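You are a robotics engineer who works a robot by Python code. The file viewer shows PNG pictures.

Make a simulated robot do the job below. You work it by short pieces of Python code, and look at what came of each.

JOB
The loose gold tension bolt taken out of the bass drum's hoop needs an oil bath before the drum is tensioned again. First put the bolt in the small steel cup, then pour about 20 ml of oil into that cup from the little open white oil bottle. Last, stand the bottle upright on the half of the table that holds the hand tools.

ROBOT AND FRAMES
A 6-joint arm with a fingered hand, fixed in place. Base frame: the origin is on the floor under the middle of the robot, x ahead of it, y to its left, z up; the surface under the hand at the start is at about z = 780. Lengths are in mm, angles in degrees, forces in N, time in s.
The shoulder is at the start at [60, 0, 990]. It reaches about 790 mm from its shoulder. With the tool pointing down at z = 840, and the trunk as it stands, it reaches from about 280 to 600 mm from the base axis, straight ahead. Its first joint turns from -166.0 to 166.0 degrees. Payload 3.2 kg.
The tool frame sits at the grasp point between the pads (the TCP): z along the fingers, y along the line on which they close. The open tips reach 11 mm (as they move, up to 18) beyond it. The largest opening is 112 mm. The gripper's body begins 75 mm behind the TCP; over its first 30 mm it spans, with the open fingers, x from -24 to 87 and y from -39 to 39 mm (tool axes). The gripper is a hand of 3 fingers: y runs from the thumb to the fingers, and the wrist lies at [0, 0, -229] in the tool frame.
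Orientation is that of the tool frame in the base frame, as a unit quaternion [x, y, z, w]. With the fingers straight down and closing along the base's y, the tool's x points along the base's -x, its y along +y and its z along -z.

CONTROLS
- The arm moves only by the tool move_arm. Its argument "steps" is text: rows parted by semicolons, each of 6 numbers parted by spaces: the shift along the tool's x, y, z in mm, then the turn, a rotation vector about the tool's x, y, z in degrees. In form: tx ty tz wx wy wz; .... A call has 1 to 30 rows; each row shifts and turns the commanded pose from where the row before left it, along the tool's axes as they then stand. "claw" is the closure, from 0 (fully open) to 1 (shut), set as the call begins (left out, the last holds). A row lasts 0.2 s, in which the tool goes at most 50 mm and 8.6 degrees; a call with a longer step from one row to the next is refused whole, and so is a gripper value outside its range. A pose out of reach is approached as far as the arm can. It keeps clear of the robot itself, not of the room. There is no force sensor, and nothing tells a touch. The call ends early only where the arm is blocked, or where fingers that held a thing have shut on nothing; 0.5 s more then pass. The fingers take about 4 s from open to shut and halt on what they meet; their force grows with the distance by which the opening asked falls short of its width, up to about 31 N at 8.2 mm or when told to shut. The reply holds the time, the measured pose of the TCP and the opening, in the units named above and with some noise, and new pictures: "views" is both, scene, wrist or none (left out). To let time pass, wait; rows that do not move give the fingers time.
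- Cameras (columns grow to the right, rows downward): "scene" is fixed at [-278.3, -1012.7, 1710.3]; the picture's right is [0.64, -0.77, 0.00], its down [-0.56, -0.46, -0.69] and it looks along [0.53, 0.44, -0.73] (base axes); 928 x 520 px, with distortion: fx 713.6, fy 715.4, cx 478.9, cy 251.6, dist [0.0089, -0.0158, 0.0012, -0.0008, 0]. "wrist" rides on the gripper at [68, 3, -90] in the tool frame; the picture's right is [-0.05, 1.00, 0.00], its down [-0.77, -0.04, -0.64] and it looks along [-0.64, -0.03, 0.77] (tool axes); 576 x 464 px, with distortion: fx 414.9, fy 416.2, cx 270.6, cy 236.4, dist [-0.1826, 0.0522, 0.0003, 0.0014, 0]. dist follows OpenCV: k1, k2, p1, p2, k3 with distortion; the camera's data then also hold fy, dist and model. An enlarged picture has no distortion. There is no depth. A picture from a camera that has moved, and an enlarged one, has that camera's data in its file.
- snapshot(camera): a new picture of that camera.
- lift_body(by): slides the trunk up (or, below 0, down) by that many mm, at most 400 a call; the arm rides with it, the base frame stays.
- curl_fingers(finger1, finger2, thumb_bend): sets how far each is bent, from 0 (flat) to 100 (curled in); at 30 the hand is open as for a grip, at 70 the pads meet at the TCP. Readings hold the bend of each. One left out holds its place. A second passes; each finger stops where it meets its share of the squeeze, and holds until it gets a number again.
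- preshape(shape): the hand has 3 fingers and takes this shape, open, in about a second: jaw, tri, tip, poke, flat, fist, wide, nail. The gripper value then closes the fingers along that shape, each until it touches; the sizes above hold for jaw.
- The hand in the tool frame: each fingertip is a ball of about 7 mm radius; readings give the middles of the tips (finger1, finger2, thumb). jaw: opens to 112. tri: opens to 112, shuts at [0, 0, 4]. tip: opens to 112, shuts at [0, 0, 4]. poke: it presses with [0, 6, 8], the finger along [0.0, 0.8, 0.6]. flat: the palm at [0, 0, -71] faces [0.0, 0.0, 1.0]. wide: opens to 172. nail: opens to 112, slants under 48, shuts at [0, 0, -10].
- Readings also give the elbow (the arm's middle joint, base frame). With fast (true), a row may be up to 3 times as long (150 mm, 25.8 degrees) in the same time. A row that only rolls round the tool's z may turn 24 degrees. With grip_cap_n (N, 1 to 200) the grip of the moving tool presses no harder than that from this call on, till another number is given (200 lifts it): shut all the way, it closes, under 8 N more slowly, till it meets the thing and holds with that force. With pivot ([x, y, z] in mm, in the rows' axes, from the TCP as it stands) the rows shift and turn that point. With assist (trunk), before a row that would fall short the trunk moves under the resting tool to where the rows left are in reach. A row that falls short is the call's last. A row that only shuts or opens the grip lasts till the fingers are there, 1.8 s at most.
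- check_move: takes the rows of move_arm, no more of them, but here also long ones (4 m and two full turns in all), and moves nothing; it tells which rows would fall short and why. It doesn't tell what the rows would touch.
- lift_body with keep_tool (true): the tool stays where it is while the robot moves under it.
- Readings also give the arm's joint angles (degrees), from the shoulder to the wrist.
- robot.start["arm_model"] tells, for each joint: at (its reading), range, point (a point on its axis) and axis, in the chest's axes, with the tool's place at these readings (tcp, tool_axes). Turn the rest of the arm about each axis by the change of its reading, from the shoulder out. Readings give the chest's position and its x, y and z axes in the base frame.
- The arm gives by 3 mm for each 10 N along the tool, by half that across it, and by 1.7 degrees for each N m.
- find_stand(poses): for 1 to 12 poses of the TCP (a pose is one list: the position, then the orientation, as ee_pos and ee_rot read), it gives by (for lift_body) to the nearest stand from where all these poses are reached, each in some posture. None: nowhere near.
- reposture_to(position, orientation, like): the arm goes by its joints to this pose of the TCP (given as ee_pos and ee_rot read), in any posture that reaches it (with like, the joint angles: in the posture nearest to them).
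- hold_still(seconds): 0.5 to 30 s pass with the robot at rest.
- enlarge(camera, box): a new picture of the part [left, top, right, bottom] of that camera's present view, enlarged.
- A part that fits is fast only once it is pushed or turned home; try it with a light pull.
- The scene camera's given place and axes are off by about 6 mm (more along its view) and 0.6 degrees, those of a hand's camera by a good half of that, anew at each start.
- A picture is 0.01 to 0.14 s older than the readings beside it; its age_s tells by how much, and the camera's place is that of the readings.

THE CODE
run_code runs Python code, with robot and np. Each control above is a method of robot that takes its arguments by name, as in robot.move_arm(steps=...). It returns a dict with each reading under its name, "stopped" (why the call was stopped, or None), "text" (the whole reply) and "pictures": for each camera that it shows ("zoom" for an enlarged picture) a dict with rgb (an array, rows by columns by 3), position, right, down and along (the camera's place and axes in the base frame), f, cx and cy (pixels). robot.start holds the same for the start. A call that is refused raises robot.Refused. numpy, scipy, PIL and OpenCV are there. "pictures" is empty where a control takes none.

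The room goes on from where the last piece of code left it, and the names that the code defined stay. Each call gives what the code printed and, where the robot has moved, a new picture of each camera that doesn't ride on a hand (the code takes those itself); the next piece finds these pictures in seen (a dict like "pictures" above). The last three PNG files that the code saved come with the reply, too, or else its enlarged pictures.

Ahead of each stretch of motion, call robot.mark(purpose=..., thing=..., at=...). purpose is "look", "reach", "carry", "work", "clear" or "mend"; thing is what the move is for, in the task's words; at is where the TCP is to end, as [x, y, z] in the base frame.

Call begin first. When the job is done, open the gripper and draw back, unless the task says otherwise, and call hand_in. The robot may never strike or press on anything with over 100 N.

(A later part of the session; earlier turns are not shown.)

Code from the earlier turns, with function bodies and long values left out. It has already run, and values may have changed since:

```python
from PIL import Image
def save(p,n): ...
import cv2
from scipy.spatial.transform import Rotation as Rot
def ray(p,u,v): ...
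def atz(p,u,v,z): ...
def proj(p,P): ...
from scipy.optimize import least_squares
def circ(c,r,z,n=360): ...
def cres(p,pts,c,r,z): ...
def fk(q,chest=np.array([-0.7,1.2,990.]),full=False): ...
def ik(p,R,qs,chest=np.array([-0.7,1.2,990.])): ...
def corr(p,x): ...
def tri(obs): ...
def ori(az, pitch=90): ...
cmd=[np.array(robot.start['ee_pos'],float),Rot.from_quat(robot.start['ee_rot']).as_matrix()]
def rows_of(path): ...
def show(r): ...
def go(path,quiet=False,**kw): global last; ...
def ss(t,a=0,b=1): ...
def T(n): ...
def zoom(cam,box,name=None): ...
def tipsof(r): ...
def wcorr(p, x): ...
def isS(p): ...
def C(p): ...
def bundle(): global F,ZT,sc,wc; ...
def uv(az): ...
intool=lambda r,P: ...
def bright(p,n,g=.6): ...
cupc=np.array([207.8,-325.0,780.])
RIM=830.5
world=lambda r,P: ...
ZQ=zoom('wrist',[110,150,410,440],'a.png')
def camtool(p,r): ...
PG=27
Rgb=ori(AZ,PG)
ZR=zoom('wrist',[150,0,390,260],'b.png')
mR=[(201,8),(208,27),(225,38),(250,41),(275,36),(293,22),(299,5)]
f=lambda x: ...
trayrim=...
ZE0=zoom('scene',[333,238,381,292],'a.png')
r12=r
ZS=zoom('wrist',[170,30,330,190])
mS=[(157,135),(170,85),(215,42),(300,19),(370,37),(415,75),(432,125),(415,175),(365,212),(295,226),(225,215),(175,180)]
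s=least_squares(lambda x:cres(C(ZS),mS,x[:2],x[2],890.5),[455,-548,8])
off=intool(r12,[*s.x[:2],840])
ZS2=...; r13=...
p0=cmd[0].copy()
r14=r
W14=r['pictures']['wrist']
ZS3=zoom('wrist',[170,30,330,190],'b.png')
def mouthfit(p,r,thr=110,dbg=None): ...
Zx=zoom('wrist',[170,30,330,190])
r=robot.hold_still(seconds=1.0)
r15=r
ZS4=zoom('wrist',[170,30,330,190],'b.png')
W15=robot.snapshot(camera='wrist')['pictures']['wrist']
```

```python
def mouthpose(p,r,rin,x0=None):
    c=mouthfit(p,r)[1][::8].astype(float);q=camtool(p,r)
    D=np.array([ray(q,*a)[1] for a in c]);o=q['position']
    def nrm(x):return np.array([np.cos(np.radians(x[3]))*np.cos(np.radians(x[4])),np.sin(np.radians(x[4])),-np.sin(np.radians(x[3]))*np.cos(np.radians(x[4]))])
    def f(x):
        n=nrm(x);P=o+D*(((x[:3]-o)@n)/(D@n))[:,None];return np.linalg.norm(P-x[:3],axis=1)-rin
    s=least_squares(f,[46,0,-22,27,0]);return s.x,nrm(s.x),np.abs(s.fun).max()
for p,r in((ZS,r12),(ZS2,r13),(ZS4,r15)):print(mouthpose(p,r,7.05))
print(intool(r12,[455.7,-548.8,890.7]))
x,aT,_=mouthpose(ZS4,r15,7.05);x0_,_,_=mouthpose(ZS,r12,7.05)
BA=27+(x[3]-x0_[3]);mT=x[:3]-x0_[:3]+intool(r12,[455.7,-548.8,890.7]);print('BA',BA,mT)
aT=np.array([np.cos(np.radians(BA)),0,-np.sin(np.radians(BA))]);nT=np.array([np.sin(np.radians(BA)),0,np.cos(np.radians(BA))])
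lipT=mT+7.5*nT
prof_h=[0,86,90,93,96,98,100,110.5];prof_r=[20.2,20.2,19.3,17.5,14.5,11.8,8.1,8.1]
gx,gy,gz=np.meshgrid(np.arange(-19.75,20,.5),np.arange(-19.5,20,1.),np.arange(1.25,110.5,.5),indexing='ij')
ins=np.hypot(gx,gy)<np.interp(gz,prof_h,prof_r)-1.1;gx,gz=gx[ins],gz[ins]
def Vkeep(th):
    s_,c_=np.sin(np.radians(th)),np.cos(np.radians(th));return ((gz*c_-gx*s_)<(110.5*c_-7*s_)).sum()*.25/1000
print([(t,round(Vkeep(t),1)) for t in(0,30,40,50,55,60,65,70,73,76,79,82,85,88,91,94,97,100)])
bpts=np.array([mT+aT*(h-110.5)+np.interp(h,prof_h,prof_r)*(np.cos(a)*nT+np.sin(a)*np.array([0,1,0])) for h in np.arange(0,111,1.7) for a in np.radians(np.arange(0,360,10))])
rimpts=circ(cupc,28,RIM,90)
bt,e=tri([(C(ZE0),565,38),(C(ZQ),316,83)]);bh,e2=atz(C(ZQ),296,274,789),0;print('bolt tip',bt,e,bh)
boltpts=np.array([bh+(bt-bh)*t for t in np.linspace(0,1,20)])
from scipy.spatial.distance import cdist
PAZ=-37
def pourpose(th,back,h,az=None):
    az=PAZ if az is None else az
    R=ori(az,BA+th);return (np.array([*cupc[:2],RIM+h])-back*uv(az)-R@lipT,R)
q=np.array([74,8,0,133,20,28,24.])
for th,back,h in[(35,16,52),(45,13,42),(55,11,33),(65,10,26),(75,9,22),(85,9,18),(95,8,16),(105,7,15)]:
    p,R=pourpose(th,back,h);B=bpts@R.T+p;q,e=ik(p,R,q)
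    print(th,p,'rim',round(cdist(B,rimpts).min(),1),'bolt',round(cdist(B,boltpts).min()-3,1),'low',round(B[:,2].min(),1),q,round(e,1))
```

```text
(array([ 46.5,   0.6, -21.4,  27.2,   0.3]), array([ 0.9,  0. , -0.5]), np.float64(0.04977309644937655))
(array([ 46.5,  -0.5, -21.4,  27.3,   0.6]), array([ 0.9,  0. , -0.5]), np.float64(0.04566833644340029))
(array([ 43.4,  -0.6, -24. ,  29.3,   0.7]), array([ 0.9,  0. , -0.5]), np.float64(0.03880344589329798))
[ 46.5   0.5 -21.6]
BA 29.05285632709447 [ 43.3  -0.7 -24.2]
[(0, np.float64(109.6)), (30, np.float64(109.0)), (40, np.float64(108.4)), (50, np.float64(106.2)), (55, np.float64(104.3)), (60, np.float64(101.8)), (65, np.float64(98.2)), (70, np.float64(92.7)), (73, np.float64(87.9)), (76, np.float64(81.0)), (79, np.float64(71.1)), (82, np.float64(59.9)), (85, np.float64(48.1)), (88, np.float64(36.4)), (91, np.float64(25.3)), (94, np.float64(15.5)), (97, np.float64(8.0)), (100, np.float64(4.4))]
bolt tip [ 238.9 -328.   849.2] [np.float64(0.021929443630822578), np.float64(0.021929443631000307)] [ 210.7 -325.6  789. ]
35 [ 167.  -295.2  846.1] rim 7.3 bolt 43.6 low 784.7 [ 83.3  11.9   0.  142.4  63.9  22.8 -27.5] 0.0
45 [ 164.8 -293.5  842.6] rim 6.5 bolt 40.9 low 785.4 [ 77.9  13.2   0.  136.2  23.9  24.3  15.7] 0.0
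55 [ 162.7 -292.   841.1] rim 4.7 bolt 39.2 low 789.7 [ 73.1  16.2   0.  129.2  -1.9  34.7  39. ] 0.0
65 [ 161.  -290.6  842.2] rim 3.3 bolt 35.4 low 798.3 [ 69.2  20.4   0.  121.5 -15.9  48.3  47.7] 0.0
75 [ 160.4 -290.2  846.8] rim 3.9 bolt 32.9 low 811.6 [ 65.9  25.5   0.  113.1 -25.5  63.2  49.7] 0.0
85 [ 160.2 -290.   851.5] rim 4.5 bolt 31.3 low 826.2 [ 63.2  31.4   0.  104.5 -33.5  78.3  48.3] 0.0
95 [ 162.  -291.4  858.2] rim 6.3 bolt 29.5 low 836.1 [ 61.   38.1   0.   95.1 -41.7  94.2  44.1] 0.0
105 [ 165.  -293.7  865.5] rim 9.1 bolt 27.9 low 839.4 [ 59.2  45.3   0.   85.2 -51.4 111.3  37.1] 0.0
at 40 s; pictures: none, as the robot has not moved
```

```python
from scipy.interpolate import PchipInterpolator as PC
fb=PC([45,55,65,75,85,95,105],[13,11,10,9,9,8,7]);fh=PC([45,55,65,75,85,95,105],[46,36.5,29.5,24.5,20.5,17,15])
pp=lambda th:pourpose(th,float(fb(th)),float(fh(th)))
p0=cmd[0].copy();p1=pp(55)[0]
path=[]
for t in T(28):
    p=p0+(p1-p0)*ss(t,.07,.8);p[2]=p0[2]+(928-p0[2])*ss(t,-.03,.28)+(p1[2]-928)*ss(t,.66,1)
    path.append((p,ori(PAZ,PG+(BA+55-PG)*ss(t,.15,1))))
q=np.array(r15['joint angles']);ok=True
hpts=np.array([[-44,y,z] for y in(-9,9) for z in(-88,-118)]+[[-19,y,z] for y,z in((25,4),(45,-10),(55,-30),(30,-70))]+[[-10,y,z] for y,z in((-25,4),(-45,-10),(-60,-30))])
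obst=np.vstack([rimpts,boltpts,trayrim])
for p,R in path:
    q,e=ik(p,R,q);d=cdist(np.vstack([bpts,hpts])@R.T+p,obst).min();print(p,q,round(e,1),round(d,1));ok&=(e<.5)&(d>6)
c=robot.check_move(steps=rows_of(path))['text'];print(c,ok)
if ok and 'every row is in reach' in c:
    r=go(path,views='wrist');r16=r;W16=r['pictures']['wrist'];save(W16,'a.png')
    ZS5=zoom('wrist',[170,30,330,190]);bright(ZS5,'b.png',.5);Z30=zoom('scene',[290,205,400,300],'c.png')
    print(mouthpose(ZS5,r,7.05))
```

```text
[ 454.6 -547.2  872.9] [ 61.4  56.9   0.   74.3 110.5  28.4 -48.9] 0.0 45.6
[ 454.6 -547.2  881.3] [ 61.4  55.8   0.   74.4 108.8  27.9 -46.7] 0.0 53.7
[ 452.4 -545.3  891.5] [ 61.5  54.1   0.   75.5 107.4  27.7 -45.2] 0.0 61.6
[ 446.5 -540.1  902.2] [ 61.8  51.5   0.   78.3 107.3  28.1 -45.5] 0.0 56.0
[ 437.2 -531.9  912.4] [ 62.3  48.3   0.   82.3 107.7  28.7 -46.7] 0.0 49.8
[ 424.9 -521.2  920.8] [ 63.   44.7   0.   87.  107.3  29.2 -47.3] 0.0 44.7
[ 410.1 -508.3  926.4] [ 63.8  41.    0.   92.  106.4  29.6 -47.5] 0.0 41.4
[ 393.2 -493.5  928. ] [ 64.8  37.3   0.   97.3 105.1  29.8 -47.6] 0.0 39.8
[ 374.6 -477.2  928. ] [ 65.9  33.6   0.  102.5 102.9  29.7 -46.8] 0.0 38.5
[ 354.7 -459.8  928. ] [ 67.2  29.8   0.  107.5  99.3  29.3 -44.5] 0.0 39.0
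[ 333.8 -441.6  928. ] [ 68.6  25.9   0.  112.1  94.   28.7 -40.6] 0.0 52.6
[ 312.5 -422.9  928. ] [ 70.1  22.    0.  116.3  87.   28.1 -35. ] 0.0 76.7
[ 291.2 -404.3  928. ] [ 71.7  18.1   0.  120.   78.3  27.7 -27.8] 0.0 62.5
[ 270.1 -385.8  928. ] [ 73.3  14.5   0.  123.1  68.1  28.  -19.6] 0.0 38.9
[ 249.8 -368.1  928. ] [ 74.8  11.    0.  125.6  57.2  28.9 -11. ] 0.0 24.9
[ 230.7 -351.4  928. ] [ 76.3   8.    0.  127.5  46.4  30.6  -2.9] 0.0 20.7
[ 213.1 -336.   928. ] [ 77.5   5.3   0.  128.8  36.4  33.    4.2] 0.0 36.8
[ 197.5 -322.3  928. ] [ 78.4   3.2   0.  129.6  27.6  35.9  10.2] 0.0 35.6
[ 184.3 -310.8  927.3] [ 78.9   1.7   0.  130.   20.   38.7  15. ] 0.0 41.0
[ 173.9 -301.7  922.3] [ 79.    1.4   0.  130.4  14.3  40.5  18.7] 0.0 49.0
[ 166.6 -295.4  913.6] [ 78.6   2.2   0.  130.7  10.   41.   22.2] 0.0 53.3
[ 163.1 -292.2  902.2] [ 77.6   4.    0.  130.7   6.6  40.7  25.7] 0.0 50.6
[ 162.7 -292.   889.4] [ 76.3   6.6   0.  130.2   3.7  39.9  29.4] 0.0 42.6
[ 162.7 -292.   876.4] [ 75.2   9.3   0.  129.8   1.5  38.8  32.6] 0.0 33.1
[ 162.7 -292.   864.2] [ 74.3  11.7   0.  129.4  -0.1  37.7  35.2] 0.0 23.7
[ 162.7 -292.   854.1] [ 73.7  13.8   0.  129.2  -1.3  36.6  37.2] 0.0 15.4
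[ 162.7 -292.   847.1] [ 73.3  15.2   0.  129.   -2.   35.9  38.5] 0.0 9.7
[ 162.7 -292.   844.6] [ 73.1  15.7   0.  128.9  -2.3  35.6  39. ] 0.0 7.5
every row is in reach
fingertips at the last pose, as now bent (base frame): [[158.0, -316.0, 840.0], [141.0, -305.0, 838.0], [177.0, -273.0, 841.0]] True
stopped None | t 45.6 | ee_pos [164.5, -291.3, 844.1] | ee_rot [0.947, -0.317, 0.05, 0.016] | opening 31.1 | bend [59.0, 58.0, 59.0] | fingertips [[10.1, 23.0, 4.1], [-9.1, 23.2, 3.9], [0.3, -23.8, 3.3]] | joint angles [73.1, 15.4, 0.0, 129.6, -2.1, 35.2, 39.1] | chest position [-0.7, 1.0, 990.0] | 
err [ 1.8  0.7 -0.5] [ 0.  -0.1 -0. ]
(array([ 51.1,   7.4, -57.5,  55.6,  37.3]), array([ 0.4,  0.6, -0.7]), np.float64(3.250727636138003))
at 46 s; pictures: scene, a.png, b.png, c.png
```

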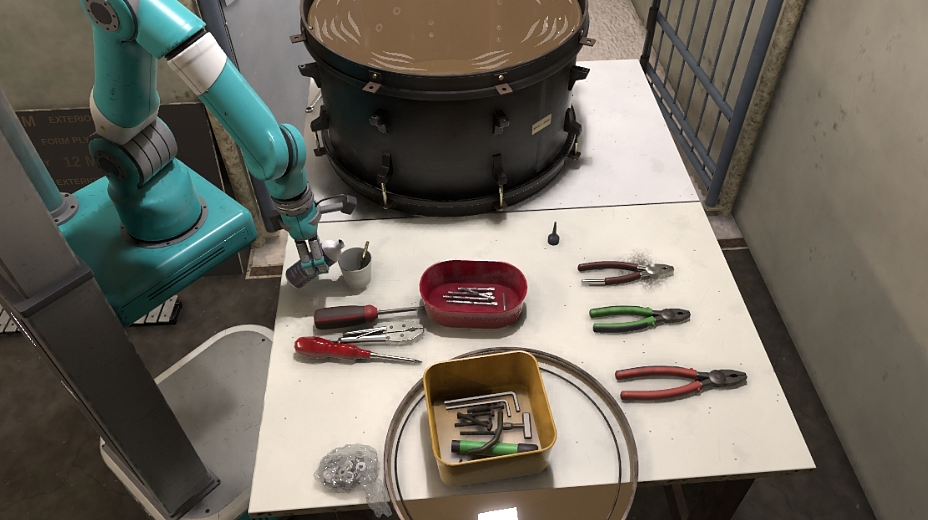

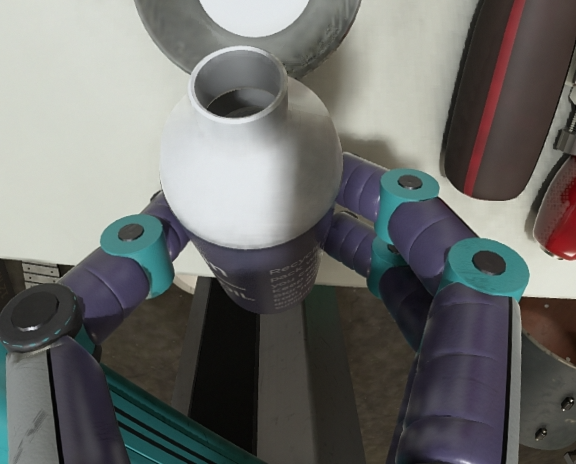

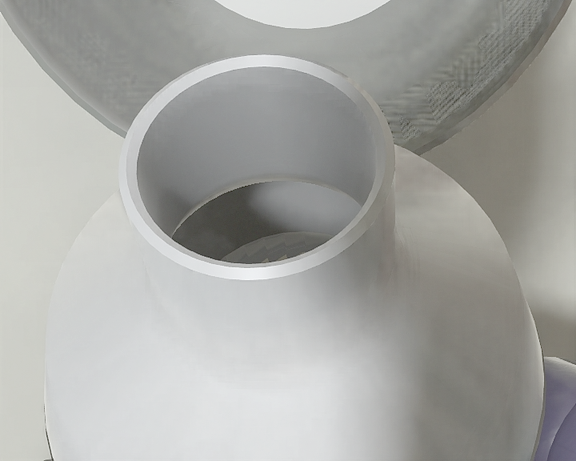

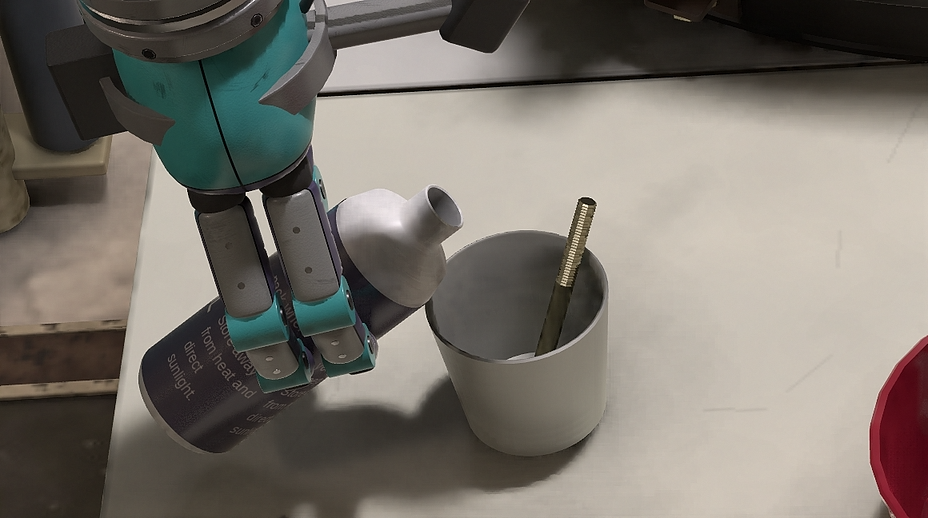

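```python
def mouthpose2(p,r,x0,rin=7.05,draw=None):
    q=camtool(p,r);g_=cv2.GaussianBlur(cv2.cvtColor(p['rgb'],cv2.COLOR_RGB2GRAY).astype(np.float32),(0,0),1.5)
    from scipy.ndimage import map_coordinates as mc
    from scipy.optimize import minimize
    a=np.radians(np.arange(0,360,3))
    def ring(x,rr,d=0):
        n=np.array([np.cos(np.radians(x[3]))*np.cos(np.radians(x[4])),np.sin(np.radians(x[4])),-np.sin(np.radians(x[3]))*np.cos(np.radians(x[4]))])
        e1=np.cross(n,[0,1,0]);e1/=np.linalg.norm(e1);e2=np.cross(n,e1)
        return proj(q,x[:3]-d*n+rr*(np.outer(np.cos(a),e1)+np.outer(np.sin(a),e2)))
    def f(x):
        A,B=ring(x,rin-.13),ring(x,rin+.13)
        return (mc(g_,A.T[::-1],order=1)-mc(g_,B.T[::-1],order=1)).mean()
    best=None;rng=np.random.default_rng(0)
    for k in range(8):
        xs=np.array(x0)+(rng.normal(size=5)*[.5,.5,.5,1,1] if k else 0)
        s=minimize(f,xs,method='Nelder-Mead',options=dict(initial_simplex=np.vstack([xs,xs+np.diag([.3,.3,.5,1,1])]),xatol=.01,fatol=.005))
        if best is None or s.fun<best.fun:best=s
    return best.x,best.fun
def ellpose(p,r,pts,rin=7.05):
    q=camtool(p,r);D=np.array([ray(q,*a)[1] for a in pts]);o=q['position']
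    def nrm(x):return np.array([np.cos(np.radians(x[3]))*np.cos(np.radians(x[4])),np.sin(np.radians(x[4])),-np.sin(np.radians(x[3]))*np.cos(np.radians(x[4]))])
    def f(x):
        n=nrm(x);P=o+D*(((x[:3]-o)@n)/(D@n))[:,None];return np.linalg.norm(P-x[:3],axis=1)-rin
    return least_squares(f,[43,0,-24,29,0]).x
xm=ellpose(ZS5,r16,[(137,172),(160,112),(210,78),(265,68),(330,84),(368,120),(379,160),(360,213),(310,250),(250,263),(190,250),(150,217)]);print(xm)
xm,sc_=mouthpose2(ZS5,r16,xm);print(xm,sc_)
def stretch(p,n,lo=1,hi=99):
    im=p['rgb'].astype(float);a,b=np.percentile(im,[lo,hi]);Image.fromarray(np.clip((im-a)/(b-a)*255,0,255).astype('uint8')).save(n)
ZT1=zoom('wrist',[195,65,285,130]);stretch(ZT1,'a.png',0,75)
ZE1=zoom('scene',[325,232,381,292],'b.png');ZU0=zoom('wrist',[130,0,370,130],'c.png')
print(proj(C(Z30),world(r16,xm[:3])))
q=camtool(ZS5,r16);o,d=ray(q,290,231);n=np.array([np.cos(np.radians(xm[3])),0,-np.sin(np.radians(xm[3]))])
for L in range(80,125,4):
    P=o+d*L-xm[:3];h=110.5+P@n;rr=np.linalg.norm(P-(P@n)*n);print(L,round(h,1),round(rr,1))
```

```text
[ 42.1  -0.9 -24.9  29.7  -0. ]
[ 41.8  -1.  -24.1  31.5  -0. ] -53.37385177612305
[[442.  203.9]]
80 99.9 3.2
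84 96.7 5.4
88 93.5 7.8
92 90.3 10.1
96 87.1 12.5
100 83.9 14.9
104 80.8 17.3
108 77.6 19.7
112 74.4 22.1
116 71.2 24.5
120 68.0 26.9
124 64.8 29.3
at 46 s; pictures: a.png, b.png, c.png
```

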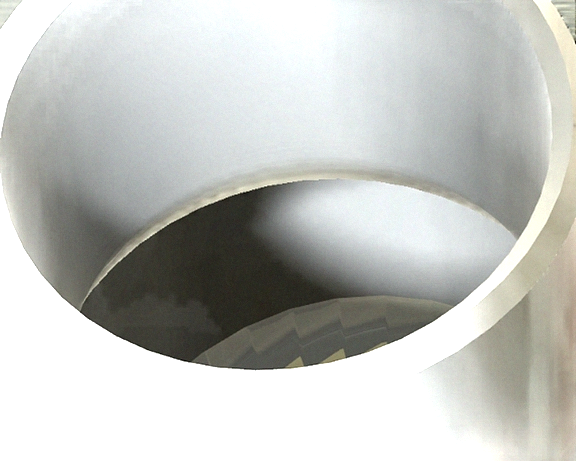

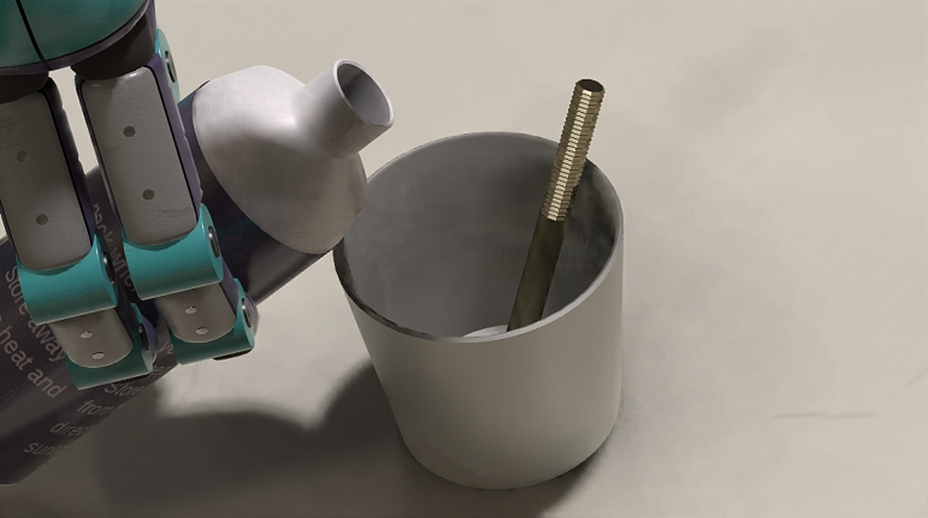

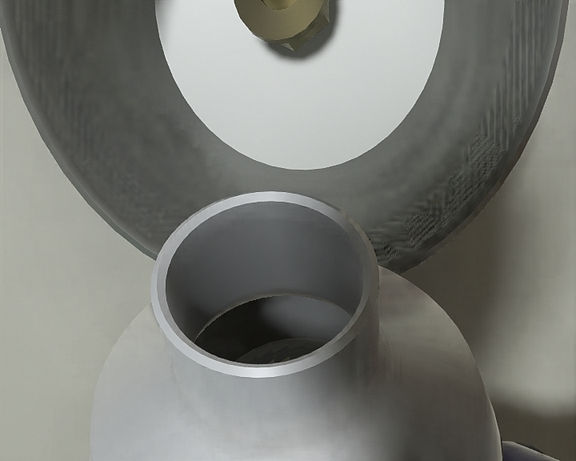

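```python
def setbottle(m,ba):
    global BA,mT,aT,nT,lipT
    BA=ba;mT=np.array(m,float)
    aT=np.array([np.cos(np.radians(BA)),0,-np.sin(np.radians(BA))]);nT=np.array([np.sin(np.radians(BA)),0,np.cos(np.radians(BA))]);lipT=mT+7.5*nT
setbottle([42,-1,-24.5],31)
def tilt(r):return np.degrees(np.arccos(Rot.from_quat(r['ee_rot']).apply(aT)[2]))
robot.mark(purpose='work',thing='pour oil from the bottle into the steel cup',at=[float(v) for v in pp(87)[0]])
TH=53.
def tiltto(th,n,smooth=True,extra=0):
    global TH
    d=cmd[0]-pp(TH)[0];path=[]
    for t in T(n):
        k=ss(t) if smooth else t
        p,R=pp(TH+(th-TH)*k);path.append((p+d*(1-k),R))
    path+=[path[-1]]*extra
    r=go(path);TH=th;print('tilt',tilt(r),'lip',world(r,lipT));return r
def look():
    global LW,LS
    LW=zoom('wrist',[130,0,370,150],'a.png');LS=zoom('scene',[325,232,381,292],'b.png')
r=tiltto(76,11);r17=r;look();L17=(LW,LS)
ZS6=zoom('wrist',[170,30,330,190],'c.png');print(mouthpose2(ZS6,r,xm))
```

```text
stopped None | t 48.2 | ee_pos [161.6, -289.6, 849.6] | ee_rot [0.937, -0.315, -0.141, -0.049] | opening 31.1 | bend [59.0, 58.0, 59.0] | fingertips [[10.1, 23.0, 4.1], [-9.1, 23.2, 3.9], [0.3, -23.8, 3.3]] | joint angles [64.9, 26.9, 0.0, 110.5, -27.9, 68.3, 49.3] | chest position [-0.7, 1.1, 990.0] | 
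err [ 0.8  1.2 -1.1] [ 0.2  0.  -0.2]
tilt 76.17319463902885 lip [ 201.4 -318.5  853.3]
(array([ 43.3,  -1.5, -23.8,  31.1,  -0. ]), np.float64(-40.760677337646484))
at 49 s; pictures: scene, a.png, b.png, c.png
```

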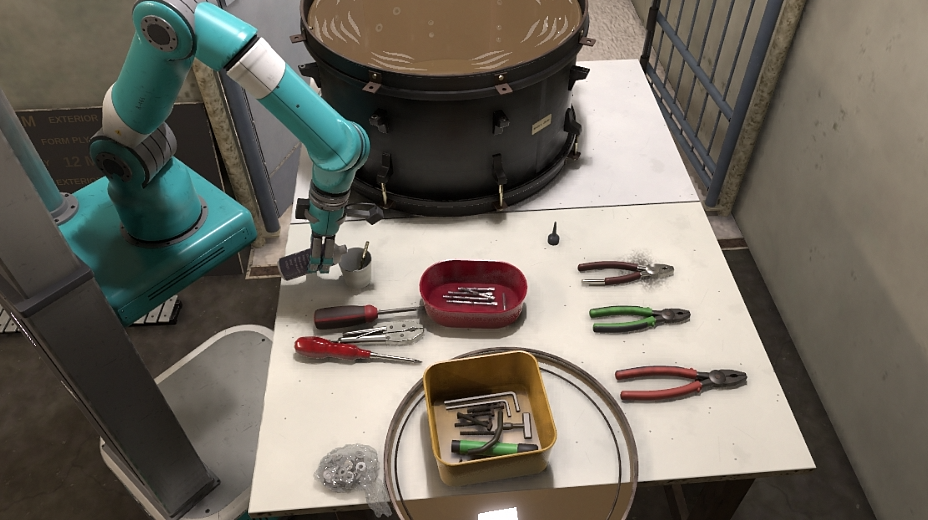

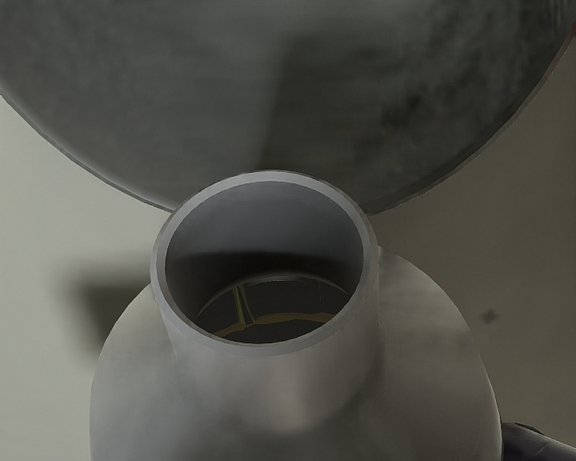

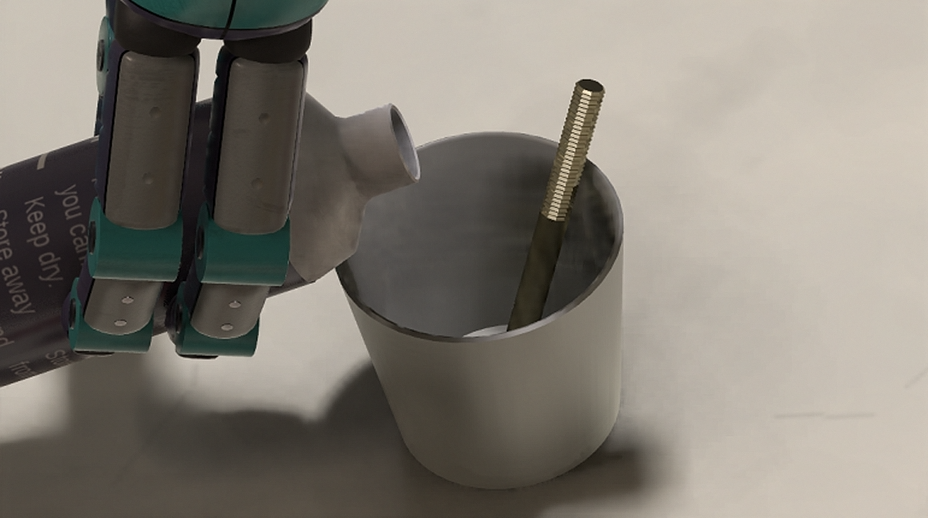

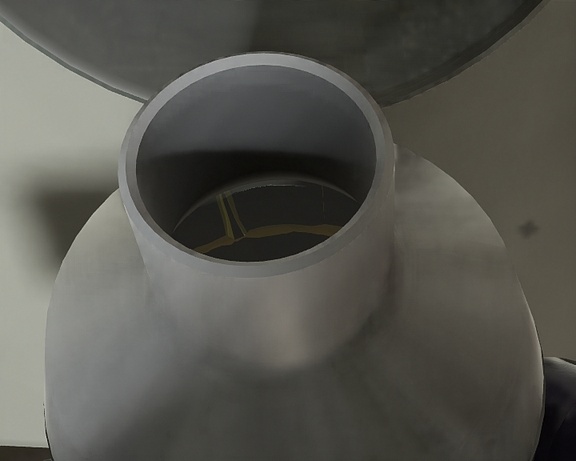

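```python
r=tiltto(82,5,extra=2);r18=r;look();L18=(LW,LS)
ZS7=zoom('wrist',[170,30,330,190]);bright(ZS7,'c.png',.6)
```

```text
stopped None | t 50.1 | ee_pos [162.1, -289.9, 853.1] | ee_rot [0.929, -0.312, -0.188, -0.063] | opening 31.3 | bend [59.0, 58.0, 59.0] | fingertips [[10.1, 23.0, 4.1], [-9.1, 23.2, 3.9], [0.3, -23.8, 3.3]] | joint angles [63.4, 30.4, 0.0, 105.7, -32.4, 76.8, 48.5] | chest position [-0.7, 1.1, 990.0] | 
err [ 1.4  0.8 -0.3] [-0.1 -0.1 -0.1]
tilt 81.87571170430952 lip [ 202.  -318.8  851.9]
at 50 s; pictures: scene, a.png, b.png, c.png
```

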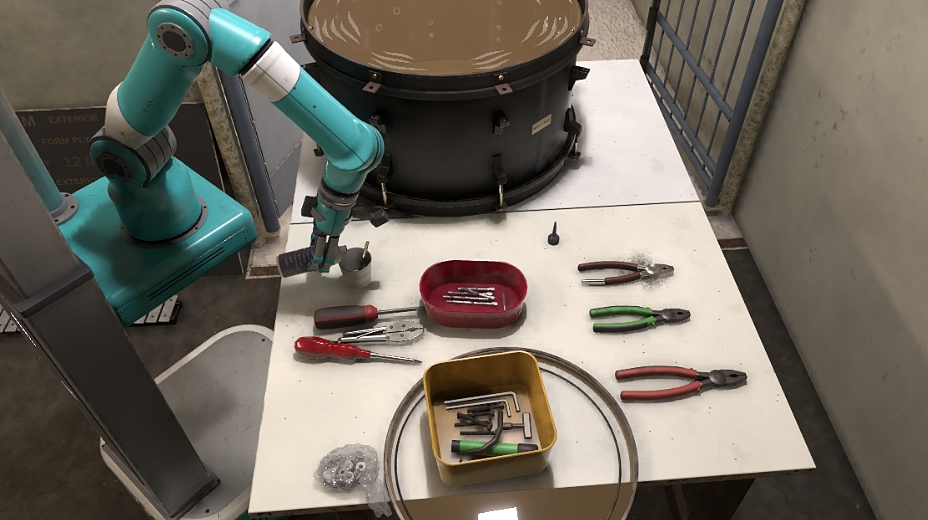

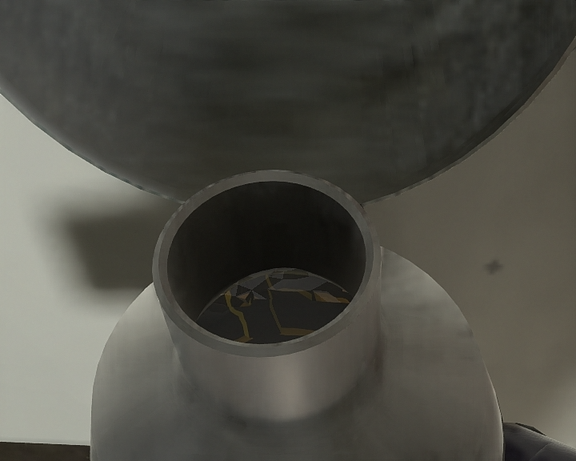

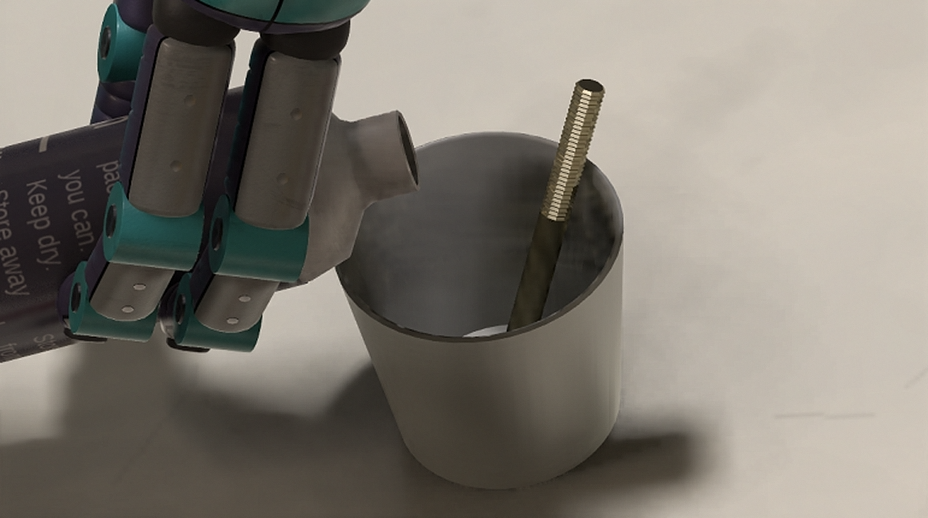

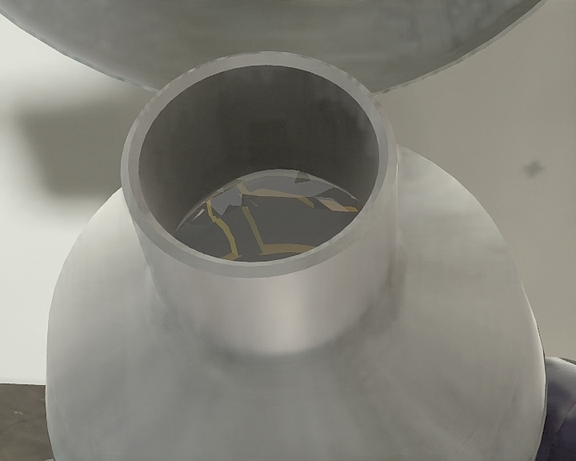

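```python
r=tiltto(86,5,extra=3);r19=r;look();L19=(LW,LS)
ZS8=zoom('wrist',[170,0,330,170]);bright(ZS8,'c.png',.6)
```

```text
stopped None | t 52.2 | ee_pos [162.4, -290.3, 855.6] | ee_rot [0.922, -0.31, -0.219, -0.075] | opening 31.3 | bend [59.0, 58.0, 59.0] | fingertips [[10.1, 23.0, 4.1], [-9.1, 23.2, 3.9], [0.3, -23.8, 3.3]] | joint angles [62.4, 32.9, 0.0, 102.1, -35.6, 83.0, 47.3] | chest position [-0.8, 1.2, 990.0] | 
err [1.6 0.6 0.3] [-0.  -0.3 -0.2]
tilt 85.77199708186093 lip [ 202.1 -319.2  851.1]
at 54 s; pictures: scene, a.png, b.png, c.png
```

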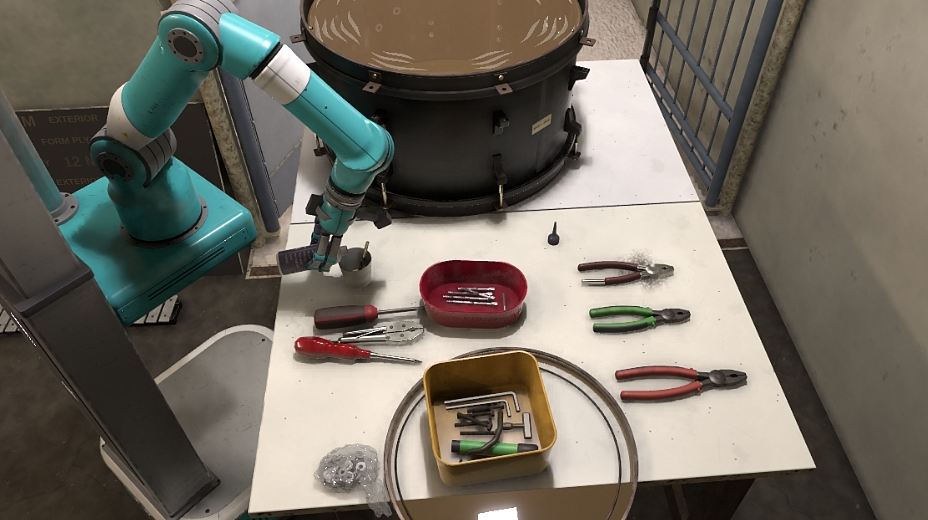

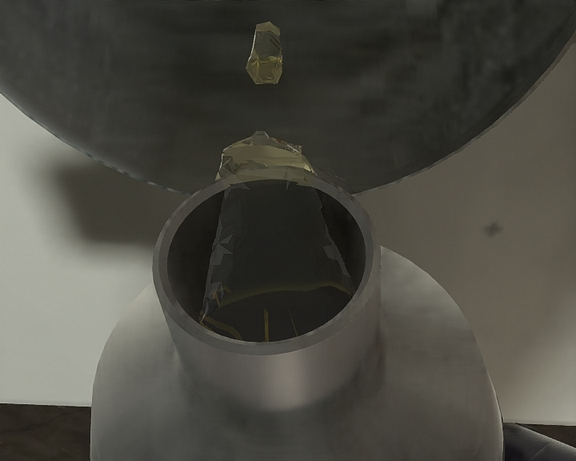

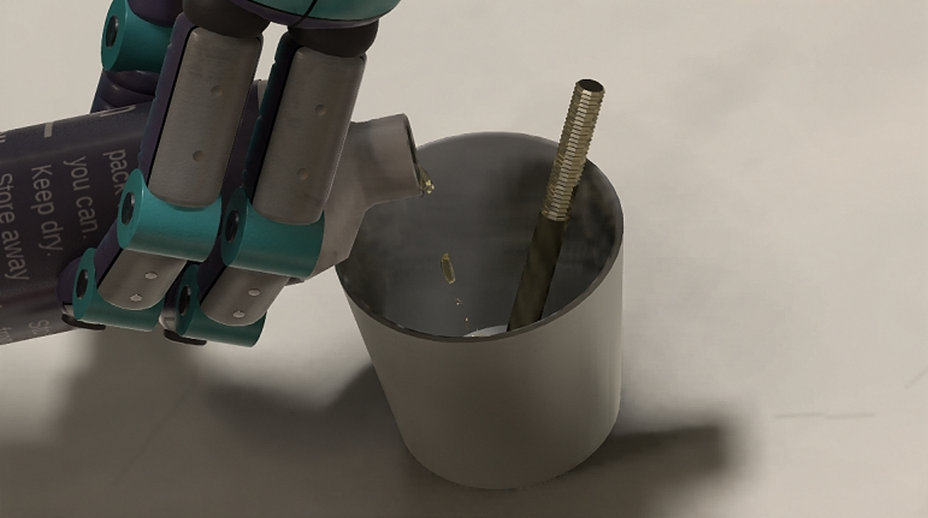

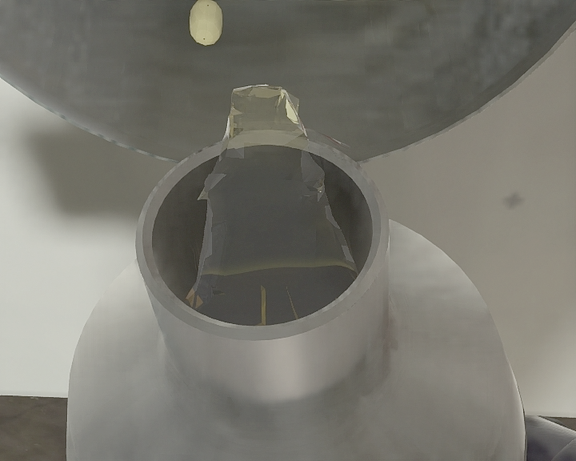

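```python
def lv(n='a.png'):
    r=robot.enlarge(camera='scene',box=[335,245,375,280]);p=r['pictures']['zoom'];save(p,n);return p
P1=lv('a.png');LW=zoom('wrist',[170,0,330,170]);bright(LW,'b.png',.6)
```

```text
at 57 s; pictures: a.png, b.png
```

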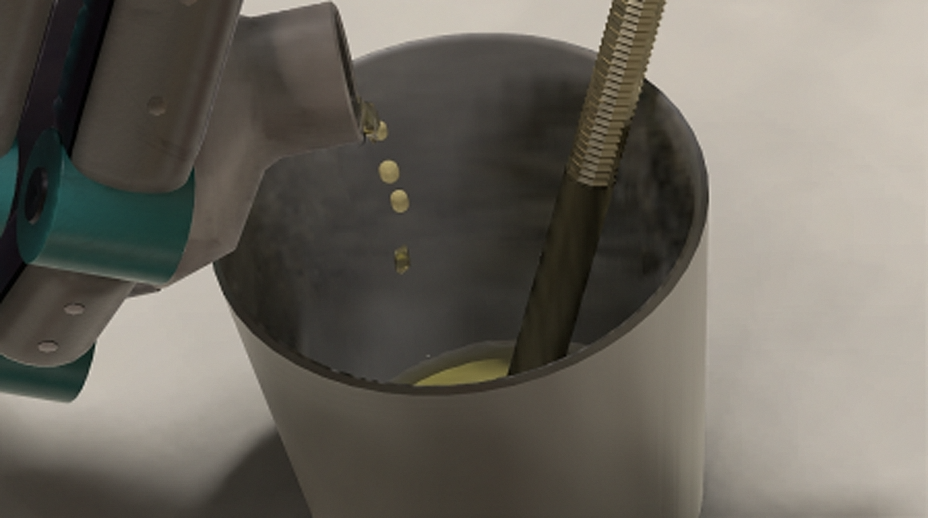

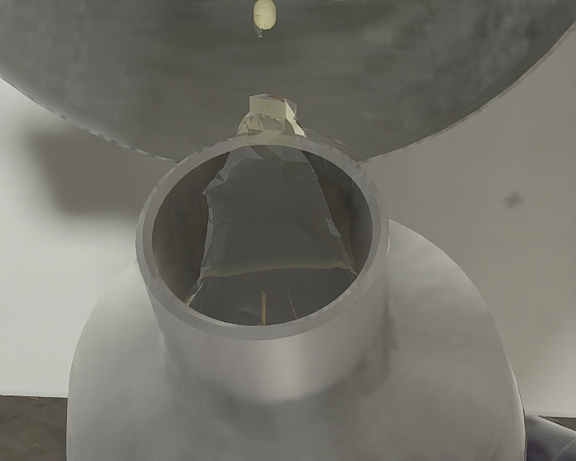

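```python
r=tiltto(88.2,4,extra=5);r20=r
P2=lv('a.png')
rimP=[(213,250),(240,311),(300,365),(370,390),(440,395),(520,381),(600,347),(670,290),(703,230),(708,180),(690,125),(650,82),(590,50),(520,34),(450,33),(390,47),(355,60)]
s=least_squares(lambda x:cres(C(P1),rimP,x[:2],x[2],830.3),[207,-324,28]);cs=s.x;print(cs,np.round(s.fun,1))
def level(p,pts):
    out=[]
    for u,v in pts:
        s=least_squares(lambda z:cres(C(p),[(u,v)],cs[:2],20.9+0.117*(z[0]-782),z[0]),[790]);out.append(s.x[0])
    return np.array(out)
ZF0=level(ZE0,[(470,303),(448,307),(425,316)]);print('floor',ZF0);ZF0=ZF0.mean()
vol=lambda h:np.pi*(20.7**2*h+20.7*.117*h*h+.117**2*h**3/3)/1000
h=level(P1,[(505,341),(450,349),(410,369)])-ZF0;print(h,vol(h))
def overlay(p,n):
    im=(255*(p['rgb']/255)**.7).astype('uint8').copy()
    for ml in(10,15,20,25):
        h=least_squares(lambda h:vol(h)-ml-.5,[10]).x[0]
        for az in(95,75,55):
            a=proj(C(p),np.r_[cs[:2],ZF0+h]+(20.9+.117*(ZF0+h-782))*uv(az))[0];cv2.circle(im,(int(a[0]),int(round(a[1]))),2,(255,0,0),-1)
            if az==95:cv2.putText(im,str(ml),(int(a[0])-28,int(a[1])+4),0,.45,(255,0,0),1)
    Image.fromarray(im).save(n)
overlay(P2,'a.png');P3=lv('b.png');overlay(P3,'b.png')
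```

```text
stopped None | t 59.2 | ee_pos [162.7, -290.3, 856.8] | ee_rot [0.918, -0.309, -0.237, -0.08] | opening 31.3 | bend [59.0, 58.0, 59.0] | fingertips [[10.1, 23.0, 4.1], [-9.1, 23.2, 3.9], [0.3, -23.8, 3.3]] | joint angles [62.0, 34.4, 0.0, 100.0, -37.4, 86.4, 46.5] | chest position [-0.7, 1.1, 990.0] | 
err [1.6 0.8 0.4] [-0.1 -0.2 -0.2]
tilt 87.95989345970644 lip [ 202.2 -319.1  850.4]
[ 208.5 -325.8   27.8] [-0.  -0.3  0.1  0.3  0.2 -0.1 -0.2 -0.   0.1  0.1  0.1 -0.1 -0.1 -0.   0.3  0.  -0. ]
floor [781.5 781.6 781.5]
[3.5 4.1 3.8] [4.8 5.6 5.2]
at 61 s; pictures: scene, a.png, b.png
```

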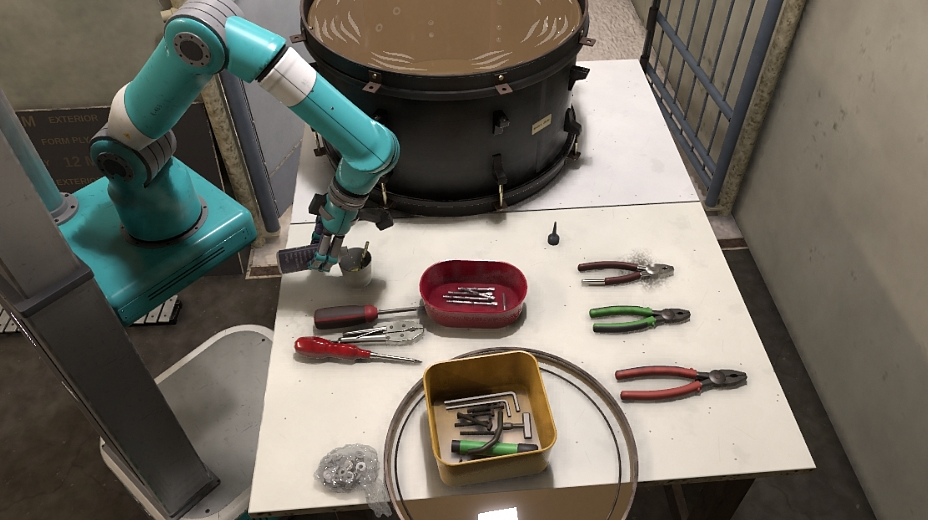

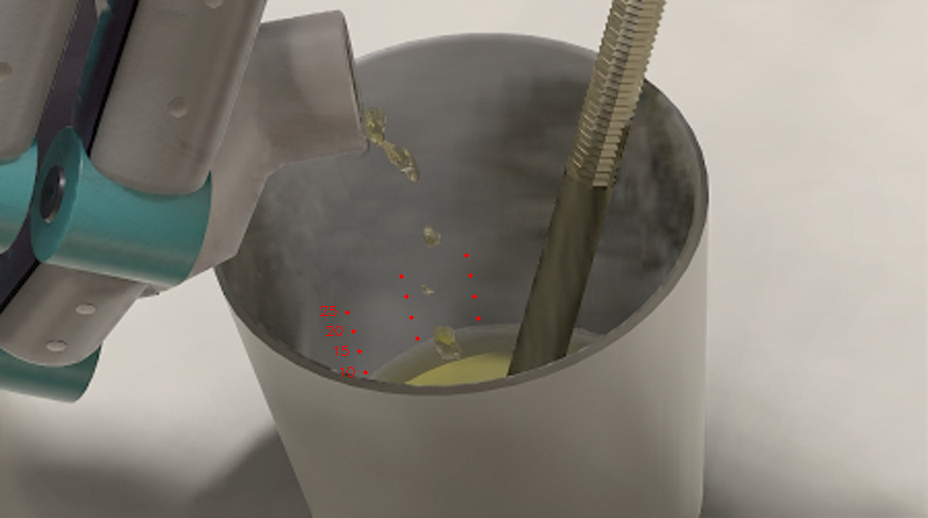

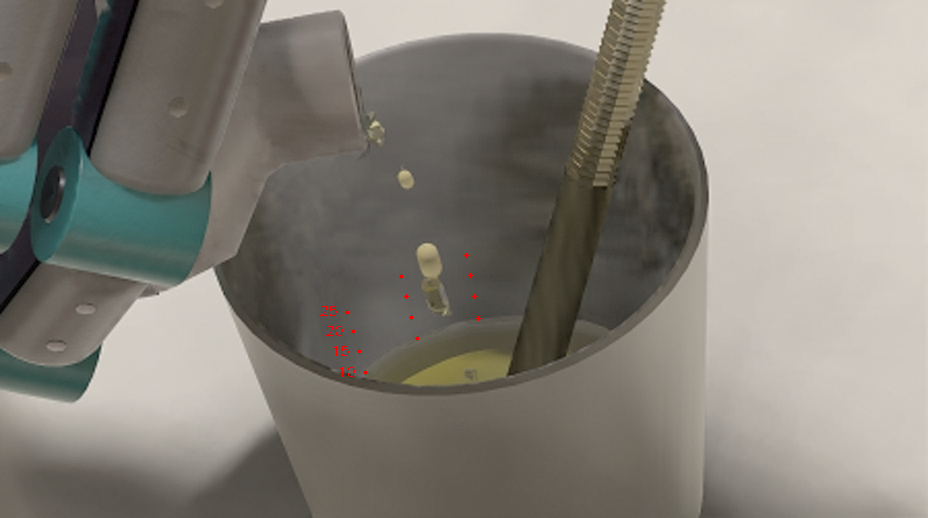

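```python
r=tiltto(89.2,2,extra=2);r21=r
P4=lv('a.png');overlay(P4,'a.png')
def edge(p):
    # oil edge on the far wall: the biggest rise in yellowness and brightness going down
    im=cv2.GaussianBlur(p['rgb'].astype(np.float32),(0,0),1.0);Y=(im[...,0]+im[...,1])/2-im[...,2]
    hs=np.arange(1,22,.1);az=np.radians(np.arange(47,85,1.));q=C(p);v=[]
    for h in hs:
        rr=20.9+.117*(ZF0+h-782);a=proj(q,np.stack([cs[0]+rr*np.cos(az),cs[1]+rr*np.sin(az),np.full(len(az),ZF0+h)],1)).round().astype(int)
        v.append([np.median(Y[a[:,1],a[:,0]]),np.median(im[a[:,1],a[:,0],0])])
    v=np.array(v);d=v[:-8]-v[8:];return hs[4+d[:,0].argmax()],hs[4+(d[:,1]*(v[8:,0]<v[-20:,0].mean()+2.5)).argmax()],v
for p in(P2,P3,P4):
    e=edge(p);print(e[:2],vol(e[1])-.5)
print(e[2][::5].T)
```

```text
stopped None | t 63.7 | ee_pos [162.2, -289.7, 857.0] | ee_rot [0.916, -0.307, -0.246, -0.081] | opening 31.3 | bend [59.0, 58.0, 59.0] | fingertips [[10.1, 23.0, 4.1], [-9.1, 23.2, 3.9], [0.3, -23.8, 3.3]] | joint angles [61.7, 35.0, 0.0, 99.1, -38.4, 87.9, 46.3] | chest position [-0.8, 1.2, 990.0] | 
err [0.9 1.5 0.1] [-0.2 -0.1 -0. ]
tilt 89.01433964175393 lip [ 201.7 -318.3  849.7]
(np.float64(2.000000000000001), np.float64(6.700000000000005)) 8.865007503561484
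(np.float64(2.7000000000000015), np.float64(7.600000000000006)) 10.176438712700781
(np.float64(3.300000000000002), np.float64(10.500000000000009)) 14.489926247907974
[[53.6 54.8 55.4 56.4 56.  31.6 17.8 17.8 17.9 17.8 17.2 16.2 15.6 14.9 14.3 12.4 10.5  7.8  6.4  5.1  4.6  4.6  4.8  5.   5.   5.2  5.6  6.   5.7
   5.9  5.9  5.7  5.8  5.6  5.6  5.4  5.4  5.1  5.2  5.   5.   4.5]
 [94.3 95.4 96.8 97.4 98.2 68.1 53.9 54.1 54.  53.6 53.4 53.8 53.4 53.1 54.1 57.6 58.6 61.  65.  63.3 61.  61.3 60.7 60.6 61.  61.  62.  61.7 62.1
  62.1 61.7 60.9 60.3 59.8 59.8 59.8 61.1 61.9 62.2 61.5 60.7 59.4]]
at 64 s; pictures: scene, a.png
```

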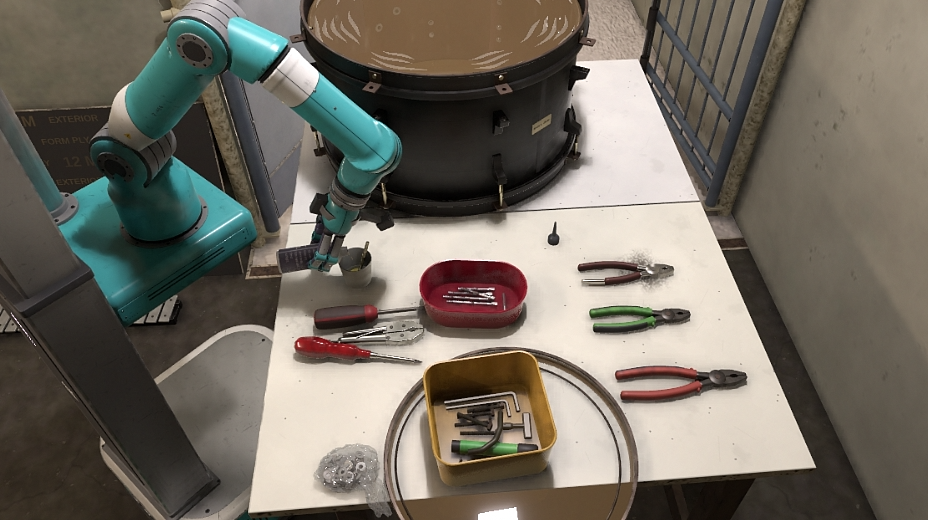

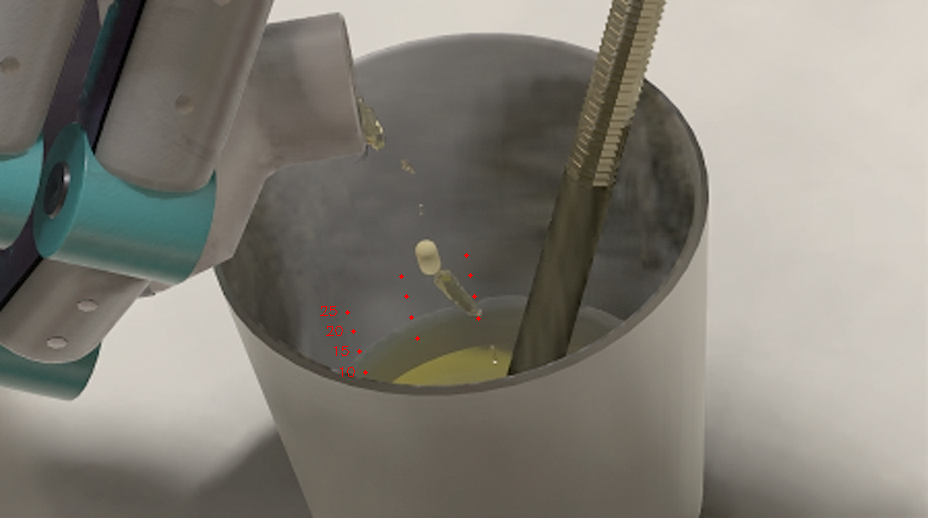

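```python
for i in range(24):
    P5=robot.enlarge(camera='scene',box=[335,245,375,280])['pictures']['zoom'];e=edge(P5);V=vol(e[1])-.5;print(round(e[1],1),round(V,1),end=' | ')
    if V>=20.0:break
r=tiltto(55,9,extra=2);r22=r
P6=lv('a.png');overlay(P6,'a.png');e=edge(P6);print(e[1],vol(e[1])-.5)
ZU1=zoom('wrist',[110,0,390,150],'b.png');Z31=zoom('scene',[290,205,400,300],'c.png')
```

```text
12.6 17.7 | 12.7 17.9 | 12.6 17.7 | 12.7 17.9 | 12.6 17.7 | 12.7 17.9 | 12.8 18.0 | 13.3 18.8 | 13.0 18.3 | 13.6 19.3 | 13.4 18.9 | 14.0 19.9 | 13.9 19.7 | 14.1 20.0 | stopped None | t 73.5 | ee_pos [163.2, -291.1, 844.9] | ee_rot [0.947, -0.319, 0.032, 0.012] | opening 31.3 | bend [59.0, 58.0, 59.0] | fingertips [[10.1, 23.0, 4.1], [-9.1, 23.2, 3.9], [0.3, -23.8, 3.3]] | joint angles [72.2, 16.1, 0.0, 127.7, -5.9, 38.4, 41.8] | chest position [-0.8, 1.2, 990.0] | 
err [ 0.3  1.3 -0.9] [-0.1  0.1 -0.2]
tilt 55.08478585492785 lip [ 199.3 -317.2  866.1]
13.800000000000011 19.56340615147761
at 74 s; pictures: scene, a.png, b.png, c.png
```

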